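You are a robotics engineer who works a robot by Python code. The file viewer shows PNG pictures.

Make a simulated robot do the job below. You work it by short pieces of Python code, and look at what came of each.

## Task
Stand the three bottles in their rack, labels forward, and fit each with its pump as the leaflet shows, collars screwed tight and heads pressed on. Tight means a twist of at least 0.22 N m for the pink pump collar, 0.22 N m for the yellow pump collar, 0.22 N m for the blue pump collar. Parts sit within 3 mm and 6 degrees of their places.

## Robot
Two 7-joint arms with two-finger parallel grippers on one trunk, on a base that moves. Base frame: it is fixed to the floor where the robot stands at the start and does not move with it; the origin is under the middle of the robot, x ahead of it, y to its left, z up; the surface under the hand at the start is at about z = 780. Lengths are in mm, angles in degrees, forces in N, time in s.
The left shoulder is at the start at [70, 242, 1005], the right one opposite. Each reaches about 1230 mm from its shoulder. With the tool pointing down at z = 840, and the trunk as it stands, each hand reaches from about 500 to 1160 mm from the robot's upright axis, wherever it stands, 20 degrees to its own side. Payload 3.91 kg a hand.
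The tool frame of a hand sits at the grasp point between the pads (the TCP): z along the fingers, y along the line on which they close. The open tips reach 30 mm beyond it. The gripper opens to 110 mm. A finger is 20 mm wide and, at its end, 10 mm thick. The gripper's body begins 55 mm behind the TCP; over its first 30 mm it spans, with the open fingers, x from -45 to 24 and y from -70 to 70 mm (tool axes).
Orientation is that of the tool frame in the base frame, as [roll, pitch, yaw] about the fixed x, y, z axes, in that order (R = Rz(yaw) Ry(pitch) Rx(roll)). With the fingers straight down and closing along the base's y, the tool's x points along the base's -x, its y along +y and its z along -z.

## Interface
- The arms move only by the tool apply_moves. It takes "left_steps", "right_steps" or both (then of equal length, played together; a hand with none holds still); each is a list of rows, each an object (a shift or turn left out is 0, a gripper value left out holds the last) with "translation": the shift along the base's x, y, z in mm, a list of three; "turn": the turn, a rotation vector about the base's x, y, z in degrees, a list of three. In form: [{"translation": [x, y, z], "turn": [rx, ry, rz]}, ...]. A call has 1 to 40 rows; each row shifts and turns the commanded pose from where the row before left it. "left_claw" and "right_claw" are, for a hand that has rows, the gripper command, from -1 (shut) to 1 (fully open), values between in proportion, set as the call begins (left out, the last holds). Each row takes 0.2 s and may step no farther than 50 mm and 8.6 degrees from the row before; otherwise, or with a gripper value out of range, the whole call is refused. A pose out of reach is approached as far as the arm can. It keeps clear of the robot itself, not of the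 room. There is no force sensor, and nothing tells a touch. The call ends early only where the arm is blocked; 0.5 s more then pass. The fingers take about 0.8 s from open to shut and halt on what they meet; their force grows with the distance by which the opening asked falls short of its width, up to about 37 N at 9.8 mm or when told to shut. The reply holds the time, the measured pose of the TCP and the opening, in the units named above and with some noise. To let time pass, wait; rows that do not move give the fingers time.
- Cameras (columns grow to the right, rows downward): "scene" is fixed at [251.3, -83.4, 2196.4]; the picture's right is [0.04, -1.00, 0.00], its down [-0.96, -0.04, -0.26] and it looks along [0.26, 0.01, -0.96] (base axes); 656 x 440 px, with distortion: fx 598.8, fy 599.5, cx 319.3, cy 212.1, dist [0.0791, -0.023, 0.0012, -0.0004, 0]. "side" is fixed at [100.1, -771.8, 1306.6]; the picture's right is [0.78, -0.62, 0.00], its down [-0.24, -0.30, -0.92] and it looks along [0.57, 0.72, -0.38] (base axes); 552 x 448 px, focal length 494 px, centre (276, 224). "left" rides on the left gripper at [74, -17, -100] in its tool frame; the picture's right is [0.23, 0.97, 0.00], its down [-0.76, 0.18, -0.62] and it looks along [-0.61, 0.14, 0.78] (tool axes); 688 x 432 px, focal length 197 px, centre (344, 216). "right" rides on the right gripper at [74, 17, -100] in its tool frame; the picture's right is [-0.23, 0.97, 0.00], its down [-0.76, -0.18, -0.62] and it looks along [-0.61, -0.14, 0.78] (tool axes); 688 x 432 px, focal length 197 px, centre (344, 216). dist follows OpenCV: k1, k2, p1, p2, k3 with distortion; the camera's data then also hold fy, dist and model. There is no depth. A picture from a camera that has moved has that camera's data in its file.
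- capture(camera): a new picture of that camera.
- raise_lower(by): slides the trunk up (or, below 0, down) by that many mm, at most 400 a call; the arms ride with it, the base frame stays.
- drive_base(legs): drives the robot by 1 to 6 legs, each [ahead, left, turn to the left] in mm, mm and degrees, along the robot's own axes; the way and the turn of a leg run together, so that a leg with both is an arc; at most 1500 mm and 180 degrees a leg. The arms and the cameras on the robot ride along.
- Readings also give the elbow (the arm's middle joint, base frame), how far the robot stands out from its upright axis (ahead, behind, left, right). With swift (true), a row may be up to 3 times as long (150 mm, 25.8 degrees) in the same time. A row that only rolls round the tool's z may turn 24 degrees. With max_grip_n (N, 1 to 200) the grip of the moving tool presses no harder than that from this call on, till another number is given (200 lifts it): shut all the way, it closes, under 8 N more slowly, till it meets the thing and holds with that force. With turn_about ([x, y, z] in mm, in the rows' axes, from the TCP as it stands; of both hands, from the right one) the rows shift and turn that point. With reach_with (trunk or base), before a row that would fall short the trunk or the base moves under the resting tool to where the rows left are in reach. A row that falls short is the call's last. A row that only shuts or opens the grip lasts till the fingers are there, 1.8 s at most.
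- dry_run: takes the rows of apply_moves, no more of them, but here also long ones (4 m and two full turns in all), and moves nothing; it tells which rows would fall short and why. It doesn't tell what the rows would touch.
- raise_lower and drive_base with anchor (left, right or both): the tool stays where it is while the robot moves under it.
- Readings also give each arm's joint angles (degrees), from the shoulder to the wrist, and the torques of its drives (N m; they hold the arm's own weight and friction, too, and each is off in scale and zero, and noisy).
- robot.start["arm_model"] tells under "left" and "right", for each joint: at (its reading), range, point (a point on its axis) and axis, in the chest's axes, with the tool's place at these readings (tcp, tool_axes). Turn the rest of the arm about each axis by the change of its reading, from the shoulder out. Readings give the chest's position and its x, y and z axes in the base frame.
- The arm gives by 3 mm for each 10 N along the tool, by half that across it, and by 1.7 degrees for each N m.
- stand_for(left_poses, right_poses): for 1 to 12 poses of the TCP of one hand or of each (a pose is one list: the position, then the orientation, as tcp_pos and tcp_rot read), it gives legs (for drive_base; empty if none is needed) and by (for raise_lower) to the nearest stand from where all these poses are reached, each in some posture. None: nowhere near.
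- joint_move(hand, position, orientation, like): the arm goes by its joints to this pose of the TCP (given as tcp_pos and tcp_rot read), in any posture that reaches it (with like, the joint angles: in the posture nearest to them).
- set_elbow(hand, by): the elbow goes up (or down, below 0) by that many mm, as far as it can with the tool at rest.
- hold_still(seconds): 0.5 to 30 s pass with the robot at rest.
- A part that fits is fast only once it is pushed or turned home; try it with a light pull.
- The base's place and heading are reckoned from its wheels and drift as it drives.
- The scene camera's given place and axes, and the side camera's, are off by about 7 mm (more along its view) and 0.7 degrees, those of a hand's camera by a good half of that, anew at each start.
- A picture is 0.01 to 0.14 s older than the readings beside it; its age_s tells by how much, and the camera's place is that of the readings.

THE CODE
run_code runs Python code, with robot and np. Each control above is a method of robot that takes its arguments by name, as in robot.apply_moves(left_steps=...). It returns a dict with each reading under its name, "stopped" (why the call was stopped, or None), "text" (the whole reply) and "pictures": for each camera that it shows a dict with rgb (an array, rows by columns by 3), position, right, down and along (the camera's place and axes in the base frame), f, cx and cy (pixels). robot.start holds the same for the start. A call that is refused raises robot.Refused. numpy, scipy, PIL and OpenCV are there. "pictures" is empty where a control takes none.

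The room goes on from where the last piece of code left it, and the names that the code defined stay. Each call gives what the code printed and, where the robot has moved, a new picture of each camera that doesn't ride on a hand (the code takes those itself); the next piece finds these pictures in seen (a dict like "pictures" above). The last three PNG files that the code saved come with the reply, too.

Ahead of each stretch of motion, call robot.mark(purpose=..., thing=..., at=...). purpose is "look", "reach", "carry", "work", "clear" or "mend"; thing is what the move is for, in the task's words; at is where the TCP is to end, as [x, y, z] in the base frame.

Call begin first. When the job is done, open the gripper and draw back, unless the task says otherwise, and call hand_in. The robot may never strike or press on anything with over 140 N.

Request:
begin()

```text
The code runs in /workdir/runs/start0.
t: 0.0
left_tcp_pos: [817.4, 285.8, 1144.0]
left_tcp_rot: [179.9, -0.1, 180.0]
left_opening: 110.0
left_joint angles: [104.5, 43.4, -74.6, 86.5, 99.6, -115.4, 46.7]
left_joint torques: [46.07, -4.89, 13.07, 0.7, -0.15, 0.36, -0.06]
left_elbow: [470.5, 586.4, 1118.5]
right_tcp_pos: [756.1, -452.0, 1061.5]
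right_tcp_rot: [179.9, 0.0, 180.0]
right_opening: 110.0
right_joint angles: [94.1, 60.3, -67.4, 96.4, -85.0, 115.4, -142.5]
right_joint torques: [39.26, -1.69, 17.68, -1.7, 0.14, -0.02, -0.08]
right_elbow: [366.6, -691.9, 1040.2]
trunk travel left (down, up): [-450.0, 490.0]
robot x, y, heading: [-0.3, 1.8, 0.0]
stands out: [884.0, 270.0, 680.0, 788.0]
chest position: [10.0, -0.1, 1002.8]
chest axes: [[1.0, 0.0, -0.0098], [0.0, 1.0, 0.0011], [0.0098, -0.0011, 1.0]]
at 0 s; pictures: scene, side
```

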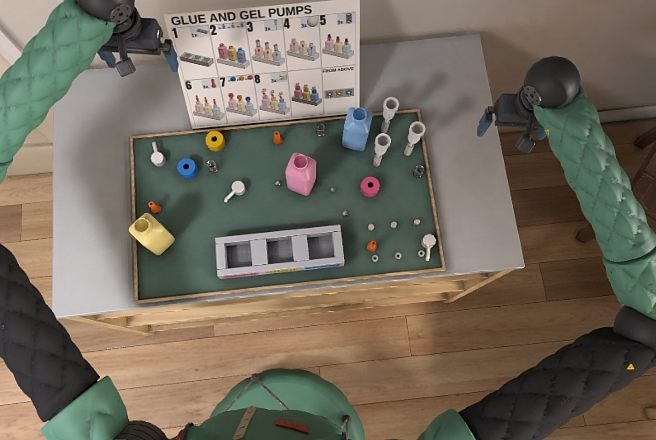

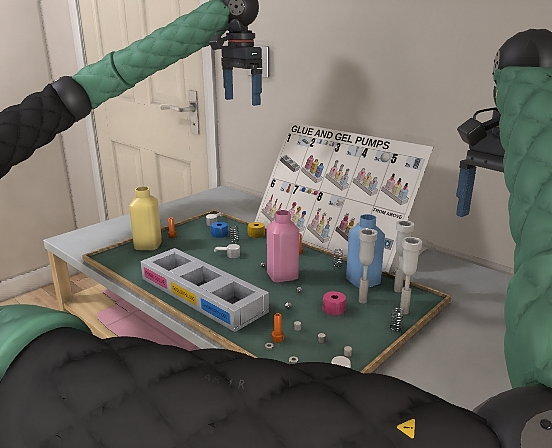

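```python
from PIL import Image
import numpy as np, cv2, json
print(robot.start.keys())
print(json.dumps(robot.start['arm_model'],default=str))
P0=dict(robot.start['pictures'])
for c in ['left','right']:
    r=robot.capture(camera=c)
    P0[c]=r['pictures'][c]
for c,p in P0.items():
    print(c,{k:v for k,v in p.items() if k!='rgb'})
def save(p,name,box=None,s=2):
    im=Image.fromarray(p['rgb'] if isinstance(p,dict) else p)
    if box: im=im.crop(box)
    im=im.resize((int(im.width*s),int(im.height*s)),Image.LANCZOS)
    im.save(name)
save(P0['scene'],'a.png',(110,0,470,320),4)
save(P0['left'],'b.png',None,2)
save(P0['right'],'c.png',None,2)
```

```text
dict_keys(['stopped', 'text', 't', 'left_tcp_pos', 'left_tcp_rot', 'left_opening', 'left_joint angles', 'left_joint torques', 'left_elbow', 'right_tcp_pos', 'right_tcp_rot', 'right_opening', 'right_joint angles', 'right_joint torques', 'right_elbow', 'trunk travel left (down, up)', 'robot x, y, heading', 'stands out', 'chest position', 'chest axes', 'pictures', 'arm_model'])
{"left": {"at": [104.54, 43.35, -74.6, 86.49, 99.57, -115.37, 46.71], "range": [[-66.0, 170.0], [-23.0, 147.0], [-147.0, 147.0], [2.0, 144.0], [-164.0, 164.0], [-115.0, 115.0], [-172.0, 172.0]], "point": [[60.2, 157.0, 1.2], [60.2, 243.6, 1.1], [174.1, 355.0, 31.7], [461.0, 588.9, 119.1], [583.4, 511.0, 195.4], [791.1, 287.9, 344.9], [792.1, 287.9, 289.9]], "axis": [[0.0, -1.0, 0.0011], [-0.2605, 0.001, 0.9655], [-0.7021, -0.6867, -0.1887], [0.4272, -0.1941, -0.8831], [-0.6117, 0.6572, -0.4404], [-0.7276, -0.6859, -0.0129], [-0.0185, 0.0007, 0.9998]], "slides": [false, false, false, false, false, false, false], "tcp": [794.6, 287.7, 155.0], "tool_axes": [[-0.9998, -0.0002, -0.0185], [-0.0002, 1.0, -0.0007], [0.0185, -0.0007, -0.9998]]}, "right": {"at":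 [94.09, 60.26, -67.39, 96.35, -85.03, 115.35, -142.46], "range": [[-66.0, 170.0], [-23.0, 147.0], [-147.0, 147.0], [2.0, 144.0], [-164.0, 164.0], [-115.0, 115.0], [-172.0, 172.0]], "point": [[60.2, -154.8, 1.5], [60.2, -241.4, 1.6], [140.4, -382.3, 8.3], [356.0, -694.0, 40.5], [490.6, -636.0, 114.2], [731.0, -448.8, 263.6], [732.1, -448.9, 208.7]], "axis": [[0.0, -1.0, 0.0011], [0.081, -0.0011, -0.9967], [0.4944, -0.8683, 0.0411], [-0.4076, -0.1898, 0.8932], [0.7084, 0.5516, 0.4404], [-0.6094, 0.7928, -0.0127], [0.0185, -0.0018, -0.9998]], "slides": [false, false, false, false, false, false, false], "tcp": [734.6, -449.1, 73.7], "tool_axes": [[-0.9998, -0.0003, -0.0185], [-0.0002, 1.0, -0.0018], [0.0185, -0.0018, -0.9998]]}}
scene {'position': array([ 251.3,  -83.4, 2196.4]), 'right': array([ 0.0434, -0.9991,  0.    ]), 'down': array([-0.9641, -0.0419, -0.2623]), 'along': array([ 0.2621,  0.0114, -0.965 ]), 'f': 598.8, 'cx': 319.3, 'cy': 212.1, 'fy': 599.5, 'dist': array([ 0.0791, -0.023 ,  0.0012, -0.0004,  0.    ]), 'model': 'radial', 'age_s': 0.046}
right {'position': array([ 681.2, -433.7, 1161.3]), 'right': array([ 2.262e-01,  9.741e-01, -6.000e-04]), 'down': array([ 0.7636, -0.1769,  0.6211]), 'along': array([ 0.6049, -0.141 , -0.7838]), 'f': 197.3, 'cx': 344.0, 'cy': 216.0, 'age_s': 0.043}
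left {'position': array([ 743.1,  268.2, 1244.2]), 'right': array([-2.275e-01,  9.738e-01,  3.000e-04]), 'down': array([0.7617, 0.1778, 0.623 ]), 'along': array([ 0.6067,  0.1419, -0.7822]), 'f': 197.3, 'cx': 344.0, 'cy': 216.0, 'age_s': 0.052}
side {'position': array([ 100.1, -771.8, 1306.6]), 'right': array([ 0.7843, -0.6204,  0.    ]), 'down': array([-0.2373, -0.3   , -0.9239]), 'along': array([ 0.5732,  0.7246, -0.3825]), 'f': 494.4, 'cx': 276.0, 'cy': 224.0, 'age_s': 0.027}
at 0 s; pictures: a.png, b.png, c.png
```

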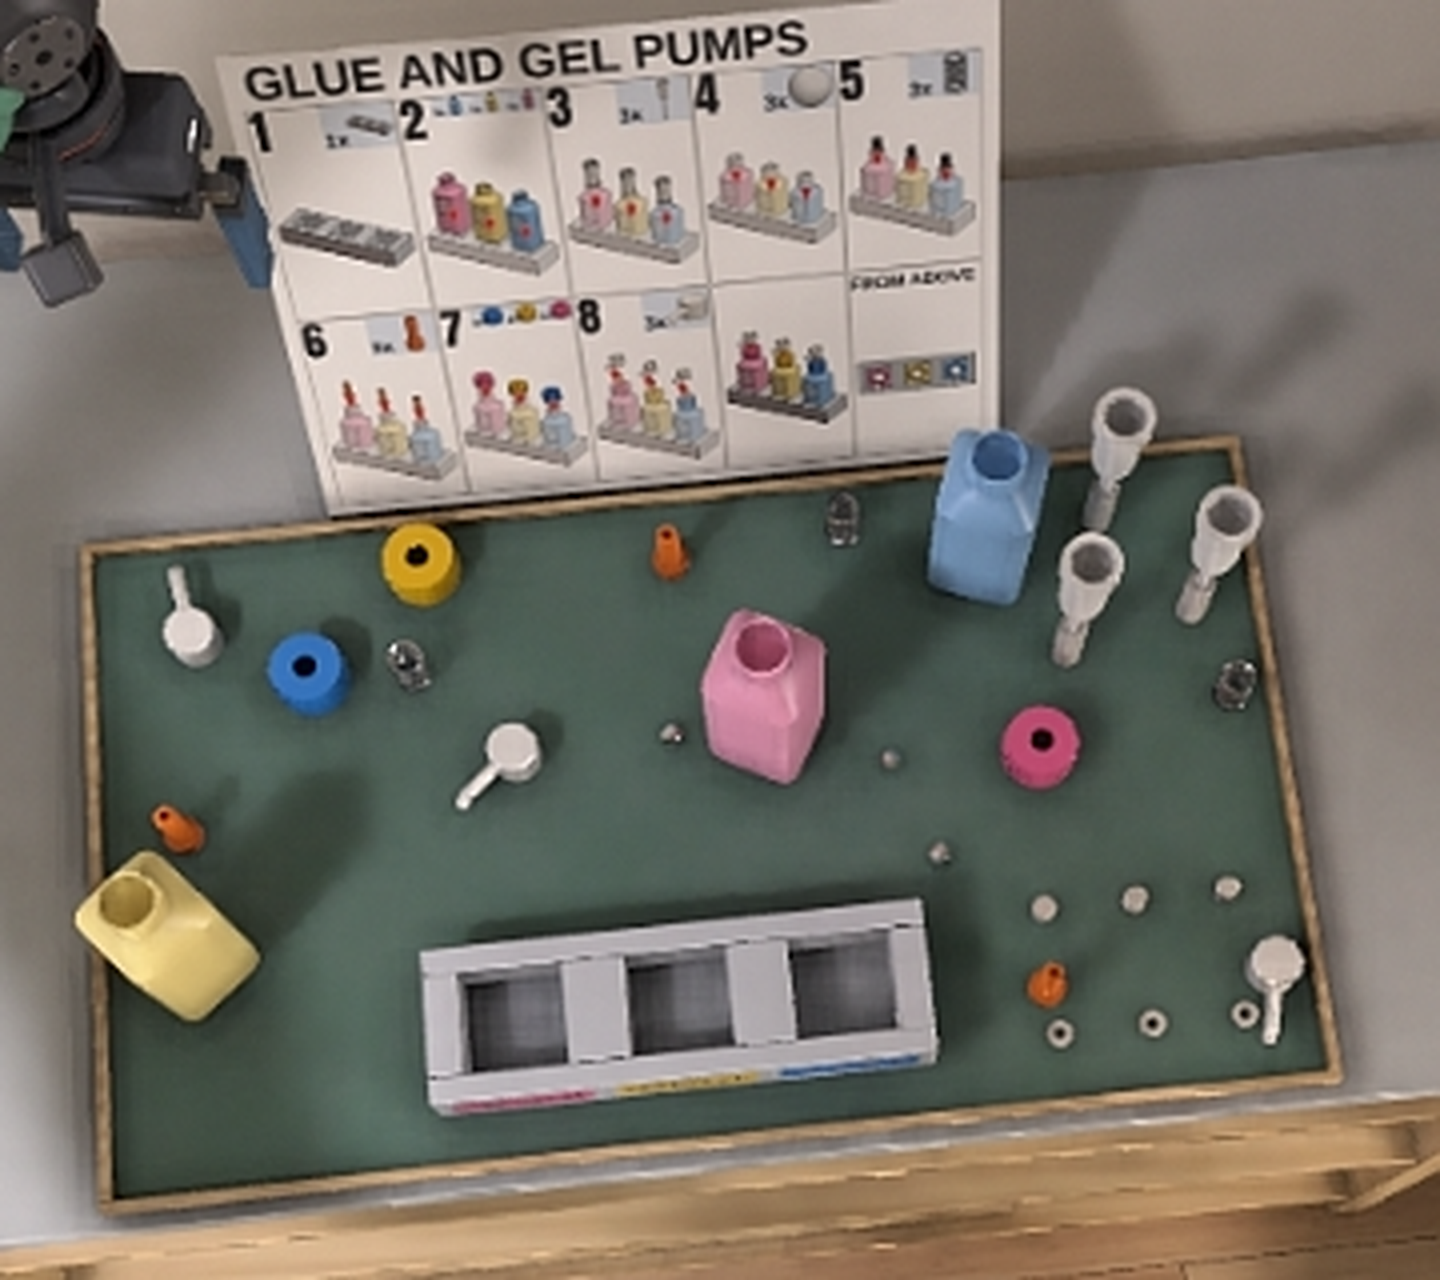

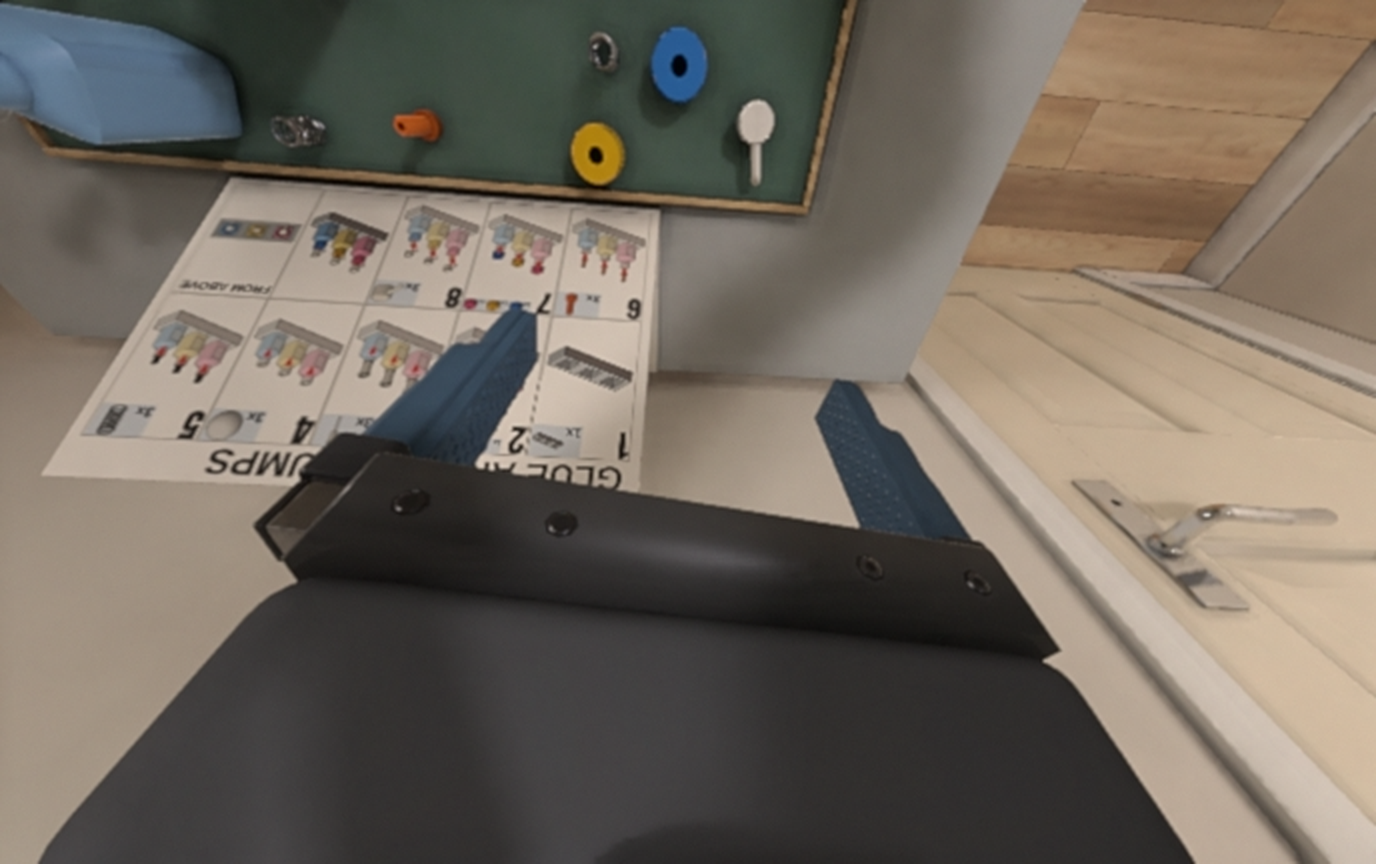

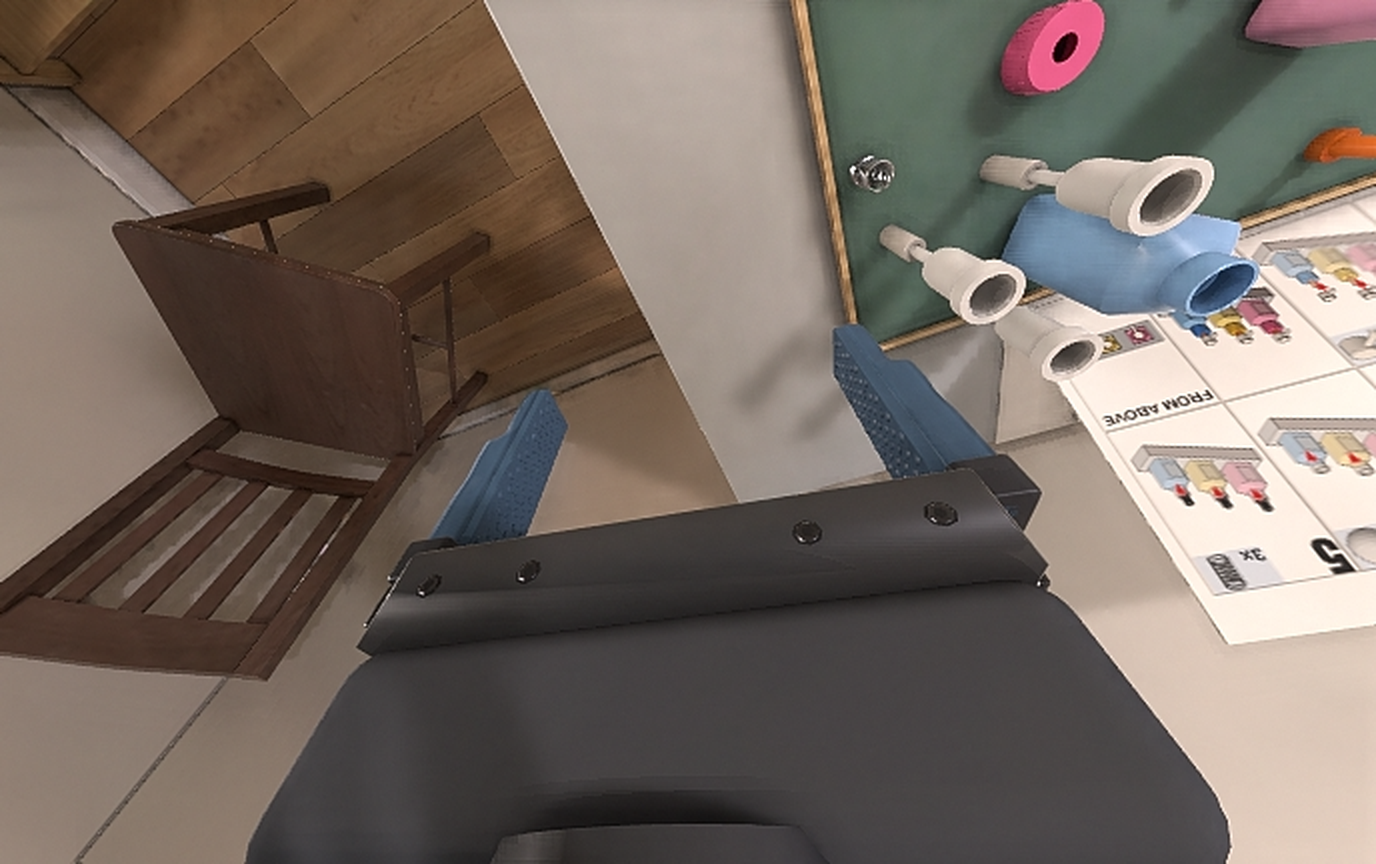

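```python
save(P0['side'],'a.png',(80,170,460,380),4)
save(P0['side'],'b.png',(250,115,440,275),7)
im=P0['left']['rgb'][80:250,10:340][::-1,::-1]
save(im,'c.png',None,4.5)
```

```text
at 0 s; pictures: a.png, b.png, c.png
```

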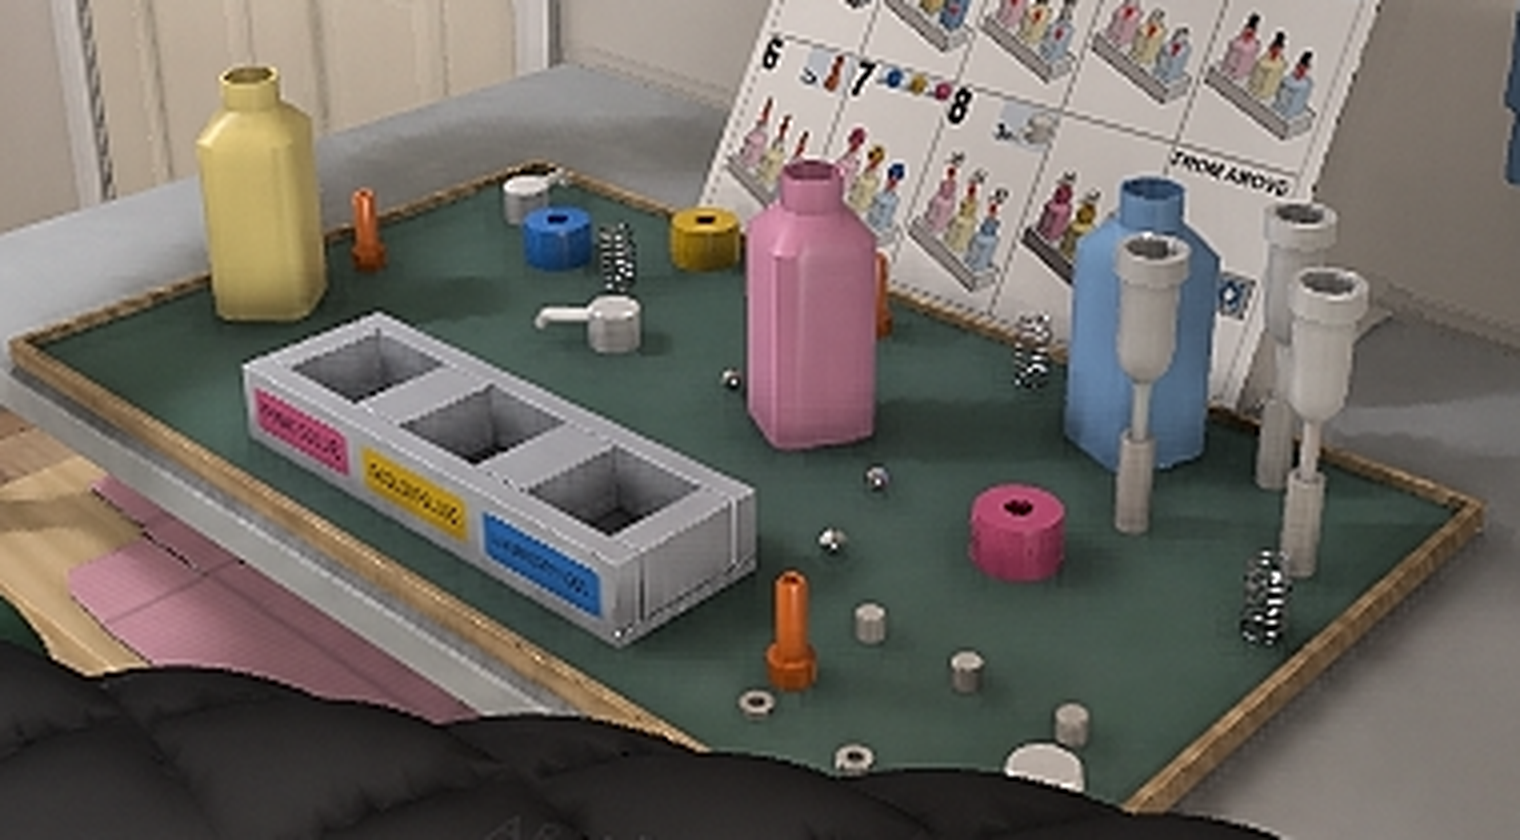

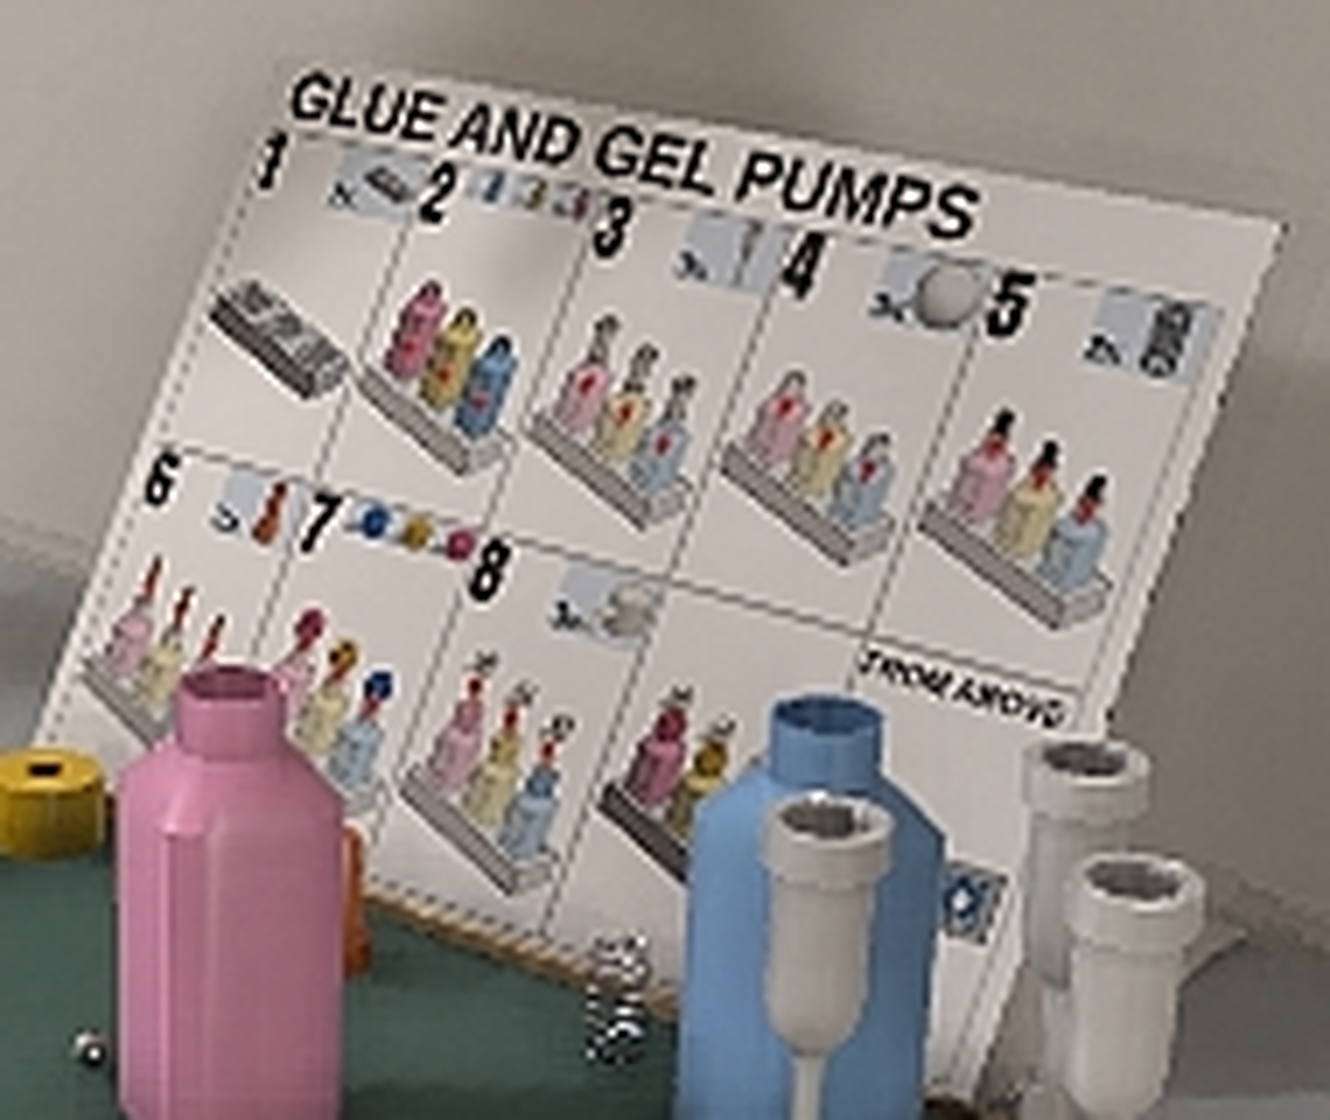

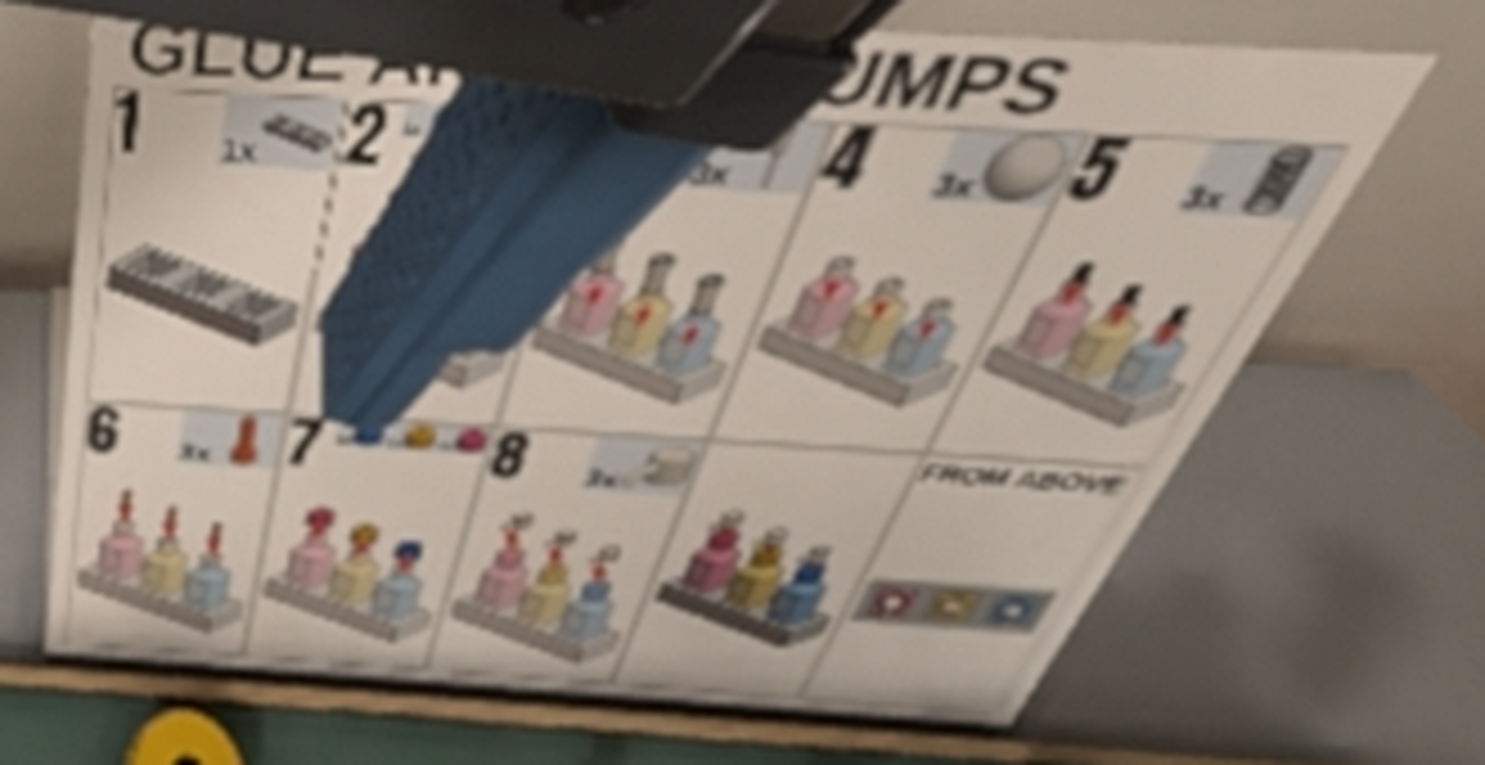

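```python
def cap(c,n=1):
    ps=[robot.capture(camera=c)['pictures'][c] for _ in range(n)]
    p=dict(ps[-1])
    p['rgb']=np.mean([q['rgb'].astype(np.float32) for q in ps],0).round().astype(np.uint8)
    for k in ['position','right','down','along']:
        p[k]=np.mean([q[k] for q in ps],0)
    p['cam']=c
    return p
import time
t=time.time()
A0={c:cap(c,6) for c in ['scene','side','left','right']}
print(time.time()-t)
r=robot.capture(camera='scene'); print(r.keys(), r['text'])
save(A0['scene'],'a.png',(270,90,450,280),8)
save(A0['side'],'b.png',(250,195,440,375),8)
save(A0['right'],'c.png',(400,0,688,220),5)
```

```text
10.855453491210938
dict_keys(['stopped', 'text', 'taken', 'pictures']) taken
at 0 s; pictures: a.png, b.png, c.png
```

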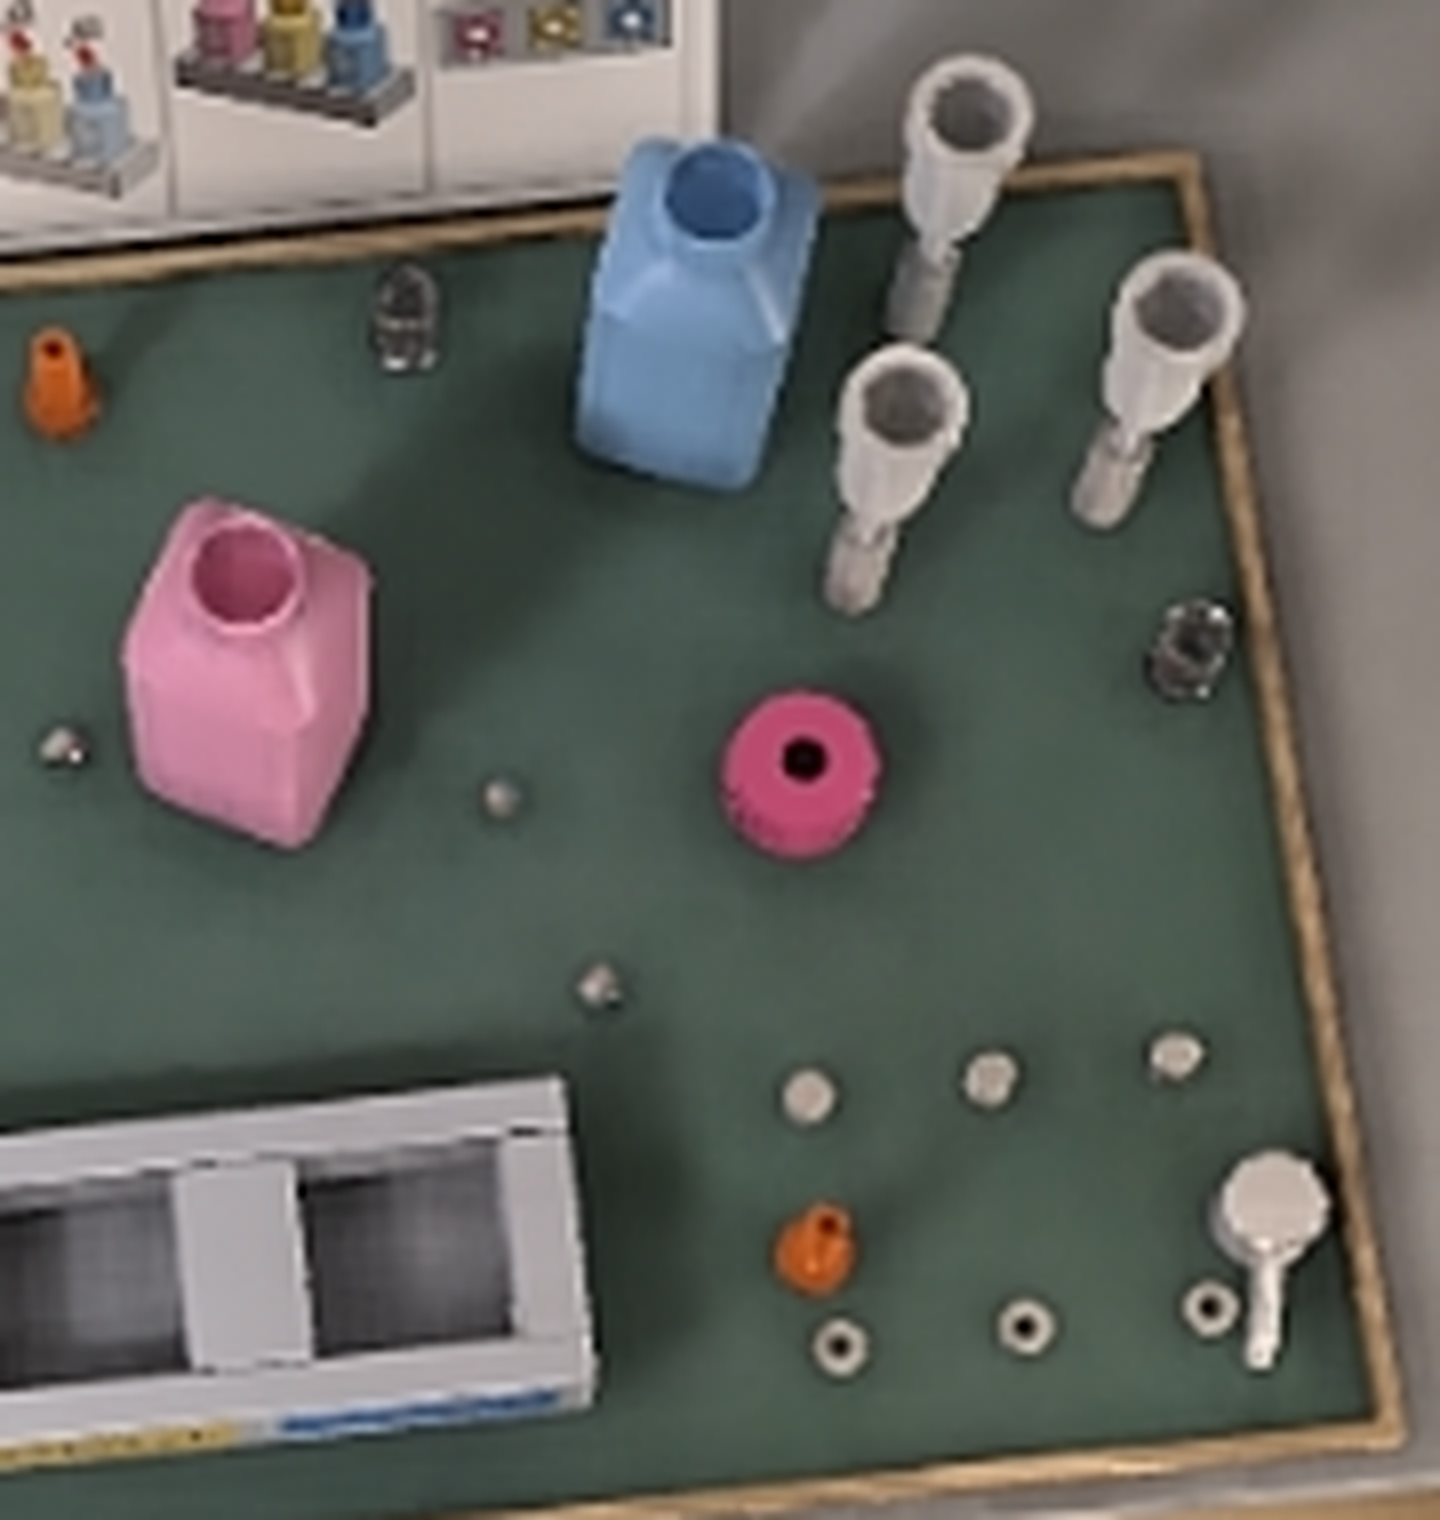

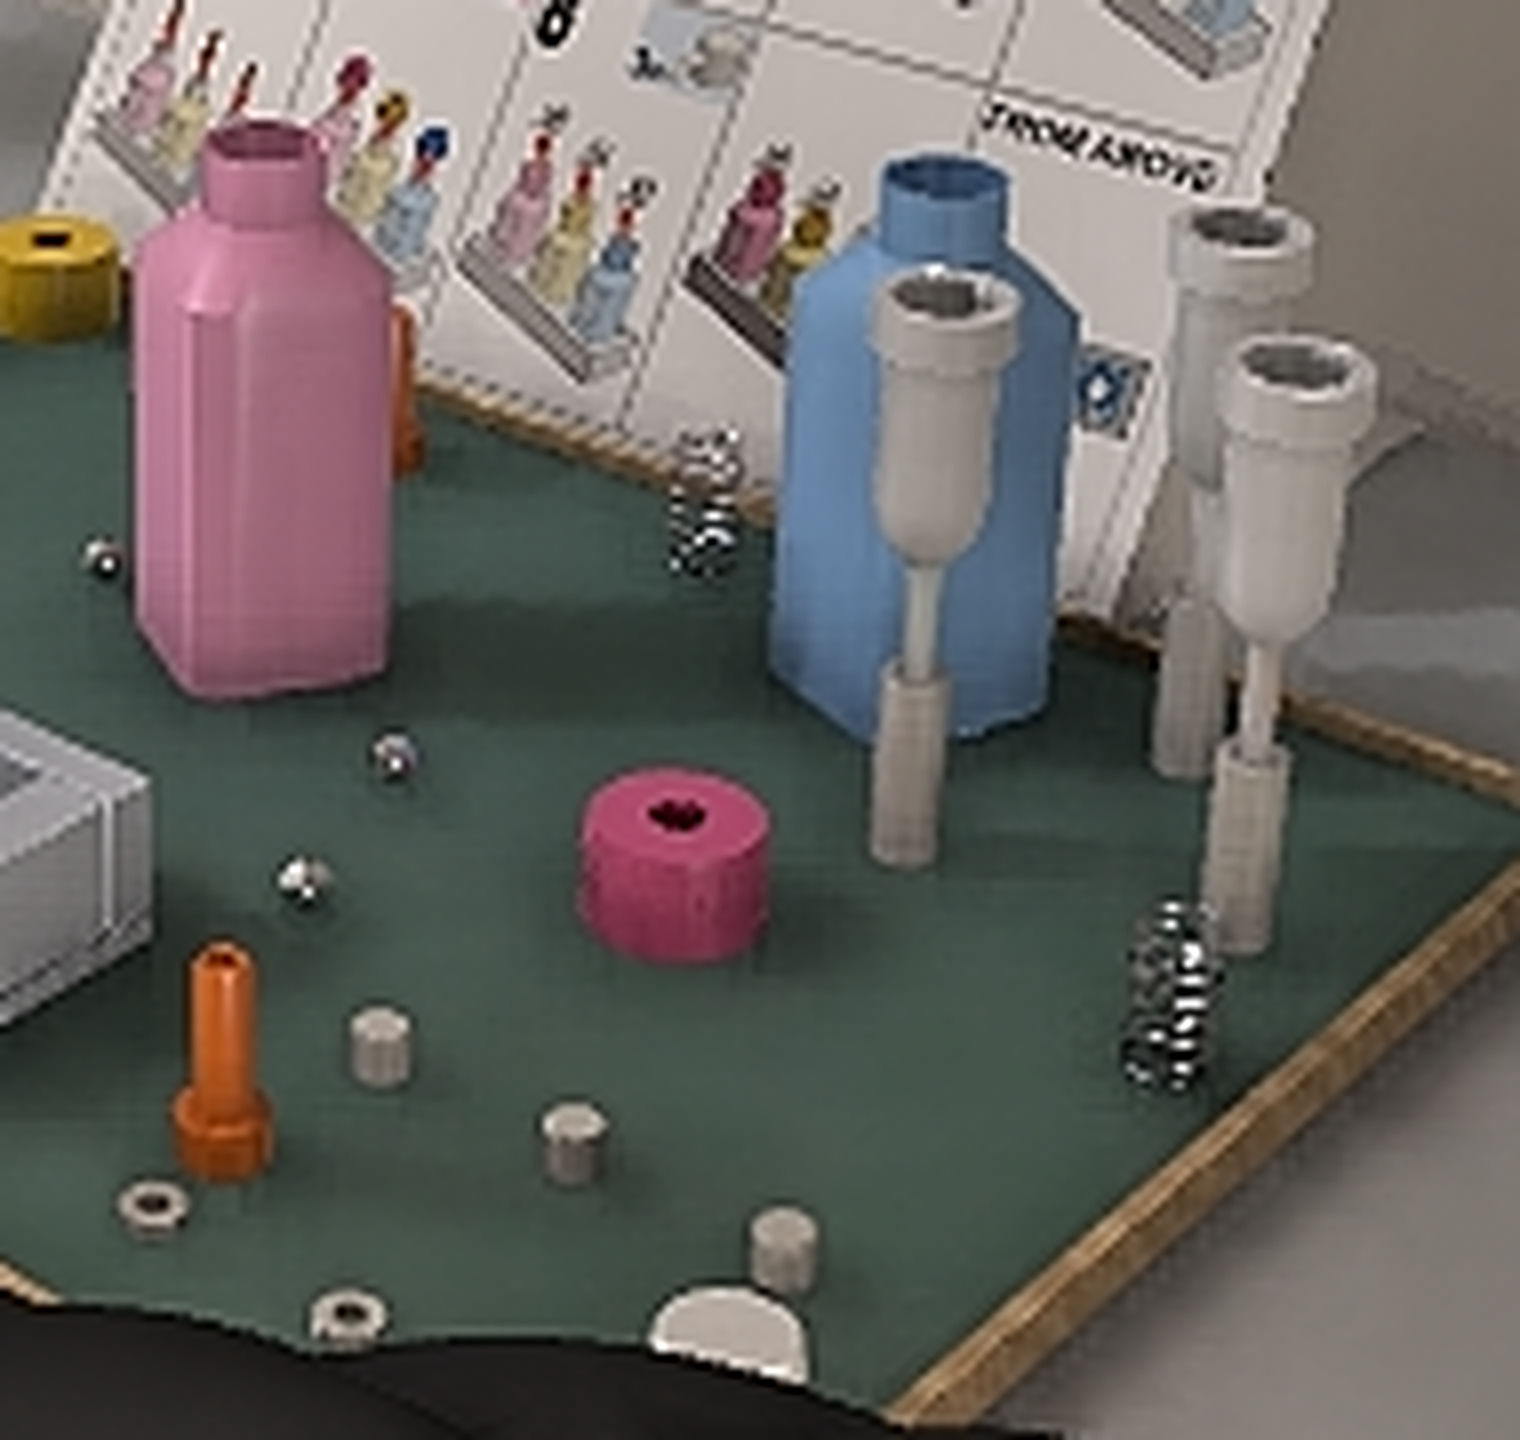

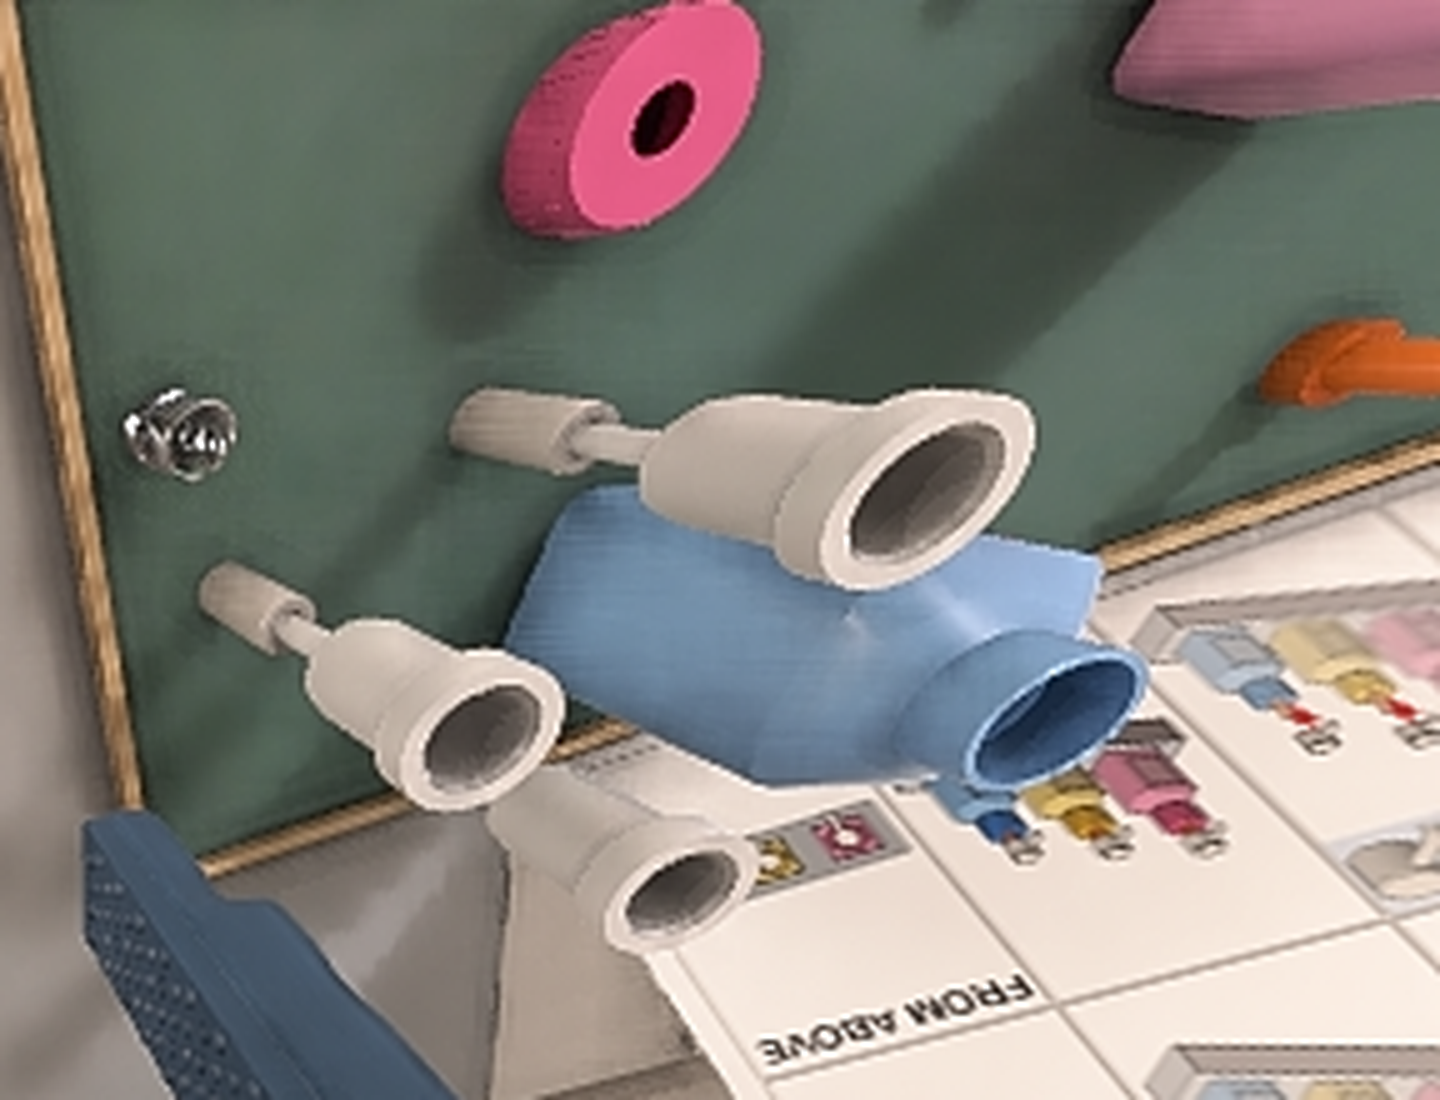

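```python
from scipy.spatial.transform import Rotation as Rot
from scipy.optimize import least_squares
from PIL import ImageDraw
def camR(p):
    M=np.array([p['right'],p['down'],p['along']],float)
    U,_,V=np.linalg.svd(M); return U@V
def proj(p,X):
    X=np.atleast_2d(np.array(X,float))
    c=(X-p['position'])@camR(p).T
    x=c[:,0]/c[:,2]; y=c[:,1]/c[:,2]
    if 'dist' in p:
        k1,k2,p1,p2,k3=p['dist']; r2=x*x+y*y
        d=1+k1*r2+k2*r2*r2+k3*r2**3
        x,y=x*d+2*p1*x*y+p2*(r2+2*x*x), y*d+p1*(r2+2*y*y)+2*p2*x*y
    return np.c_[x*p['f']+p['cx'],y*p.get('fy',p['f'])+p['cy']]
def ray(p,uv):
    uv=np.atleast_2d(np.array(uv,float))
    if 'dist' in p:
        K=np.array([[p['f'],0,p['cx']],[0,p['fy'],p['cy']],[0,0,1]])
        n=cv2.undistortPoints(uv.reshape(-1,1,2),K,np.array(p['dist'])).reshape(-1,2)
    else: n=(uv-[p['cx'],p['cy']])/p['f']
    d=np.c_[n,np.ones(len(n))]@camR(p)
    return d/np.linalg.norm(d,axis=1,keepdims=True)
def onz(p,uv,z):
    d=ray(p,uv); t=(z-p['position'][2])/d[:,2]
    return p['position']+d*t[:,None]
def tri(obs):
    A=np.zeros((3,3));b=np.zeros(3)
    for p,uv in obs:
        d=ray(p,uv)[0]; M=np.eye(3)-np.outer(d,d); A+=M; b+=M@p['position']
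    X=np.linalg.solve(A,b)
    return X,[np.round(proj(p,X)[0]-uv,1).tolist() for p,uv in obs]
# pixel convention: continuous coords, pixel i covers [i,i+1]
def zoom(p,box,s,name=None,grid=10,pts=None,lines=None):
    im=Image.fromarray(p['rgb']).crop(box); im=im.resize((int(im.width*s),int(im.height*s)),Image.BICUBIC)
    d=ImageDraw.Draw(im)
    if grid:
        for u in range(int(np.ceil(box[0]/grid))*grid,box[2],grid):
            x=(u-box[0])*s; d.line([x,0,x,6],fill=(255,255,0)); d.text((x+1,6),str(u),fill=(255,255,0))
        for v in range(int(np.ceil(box[1]/grid))*grid,box[3],grid):
            y=(v-box[1])*s; d.line([0,y,6,y],fill=(255,255,0)); d.text((8,y-4),str(v),fill=(255,255,0))
    if pts is not None:
        for u,v in pts:
            x=(u-box[0])*s;y=(v-box[1])*s; d.line([x-4,y,x+4,y],fill=(255,0,0)); d.line([x,y-4,x,y+4],fill=(255,0,0))
    if lines is not None:
        for L in lines:
            d.line([((u-box[0])*s,(v-box[1])*s) for u,v in L],fill=(0,255,255),width=1)
    if name: im.save(name)
    return im
zoom(A0['scene'],(120,110,300,310),8,'a.png')
zoom(A0['side'],(80,175,270,345),8,'b.png')
zoom(A0['left'],(120,0,440,120),5,'c.png')
```

```text
at 0 s; pictures: a.png, b.png, c.png
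```

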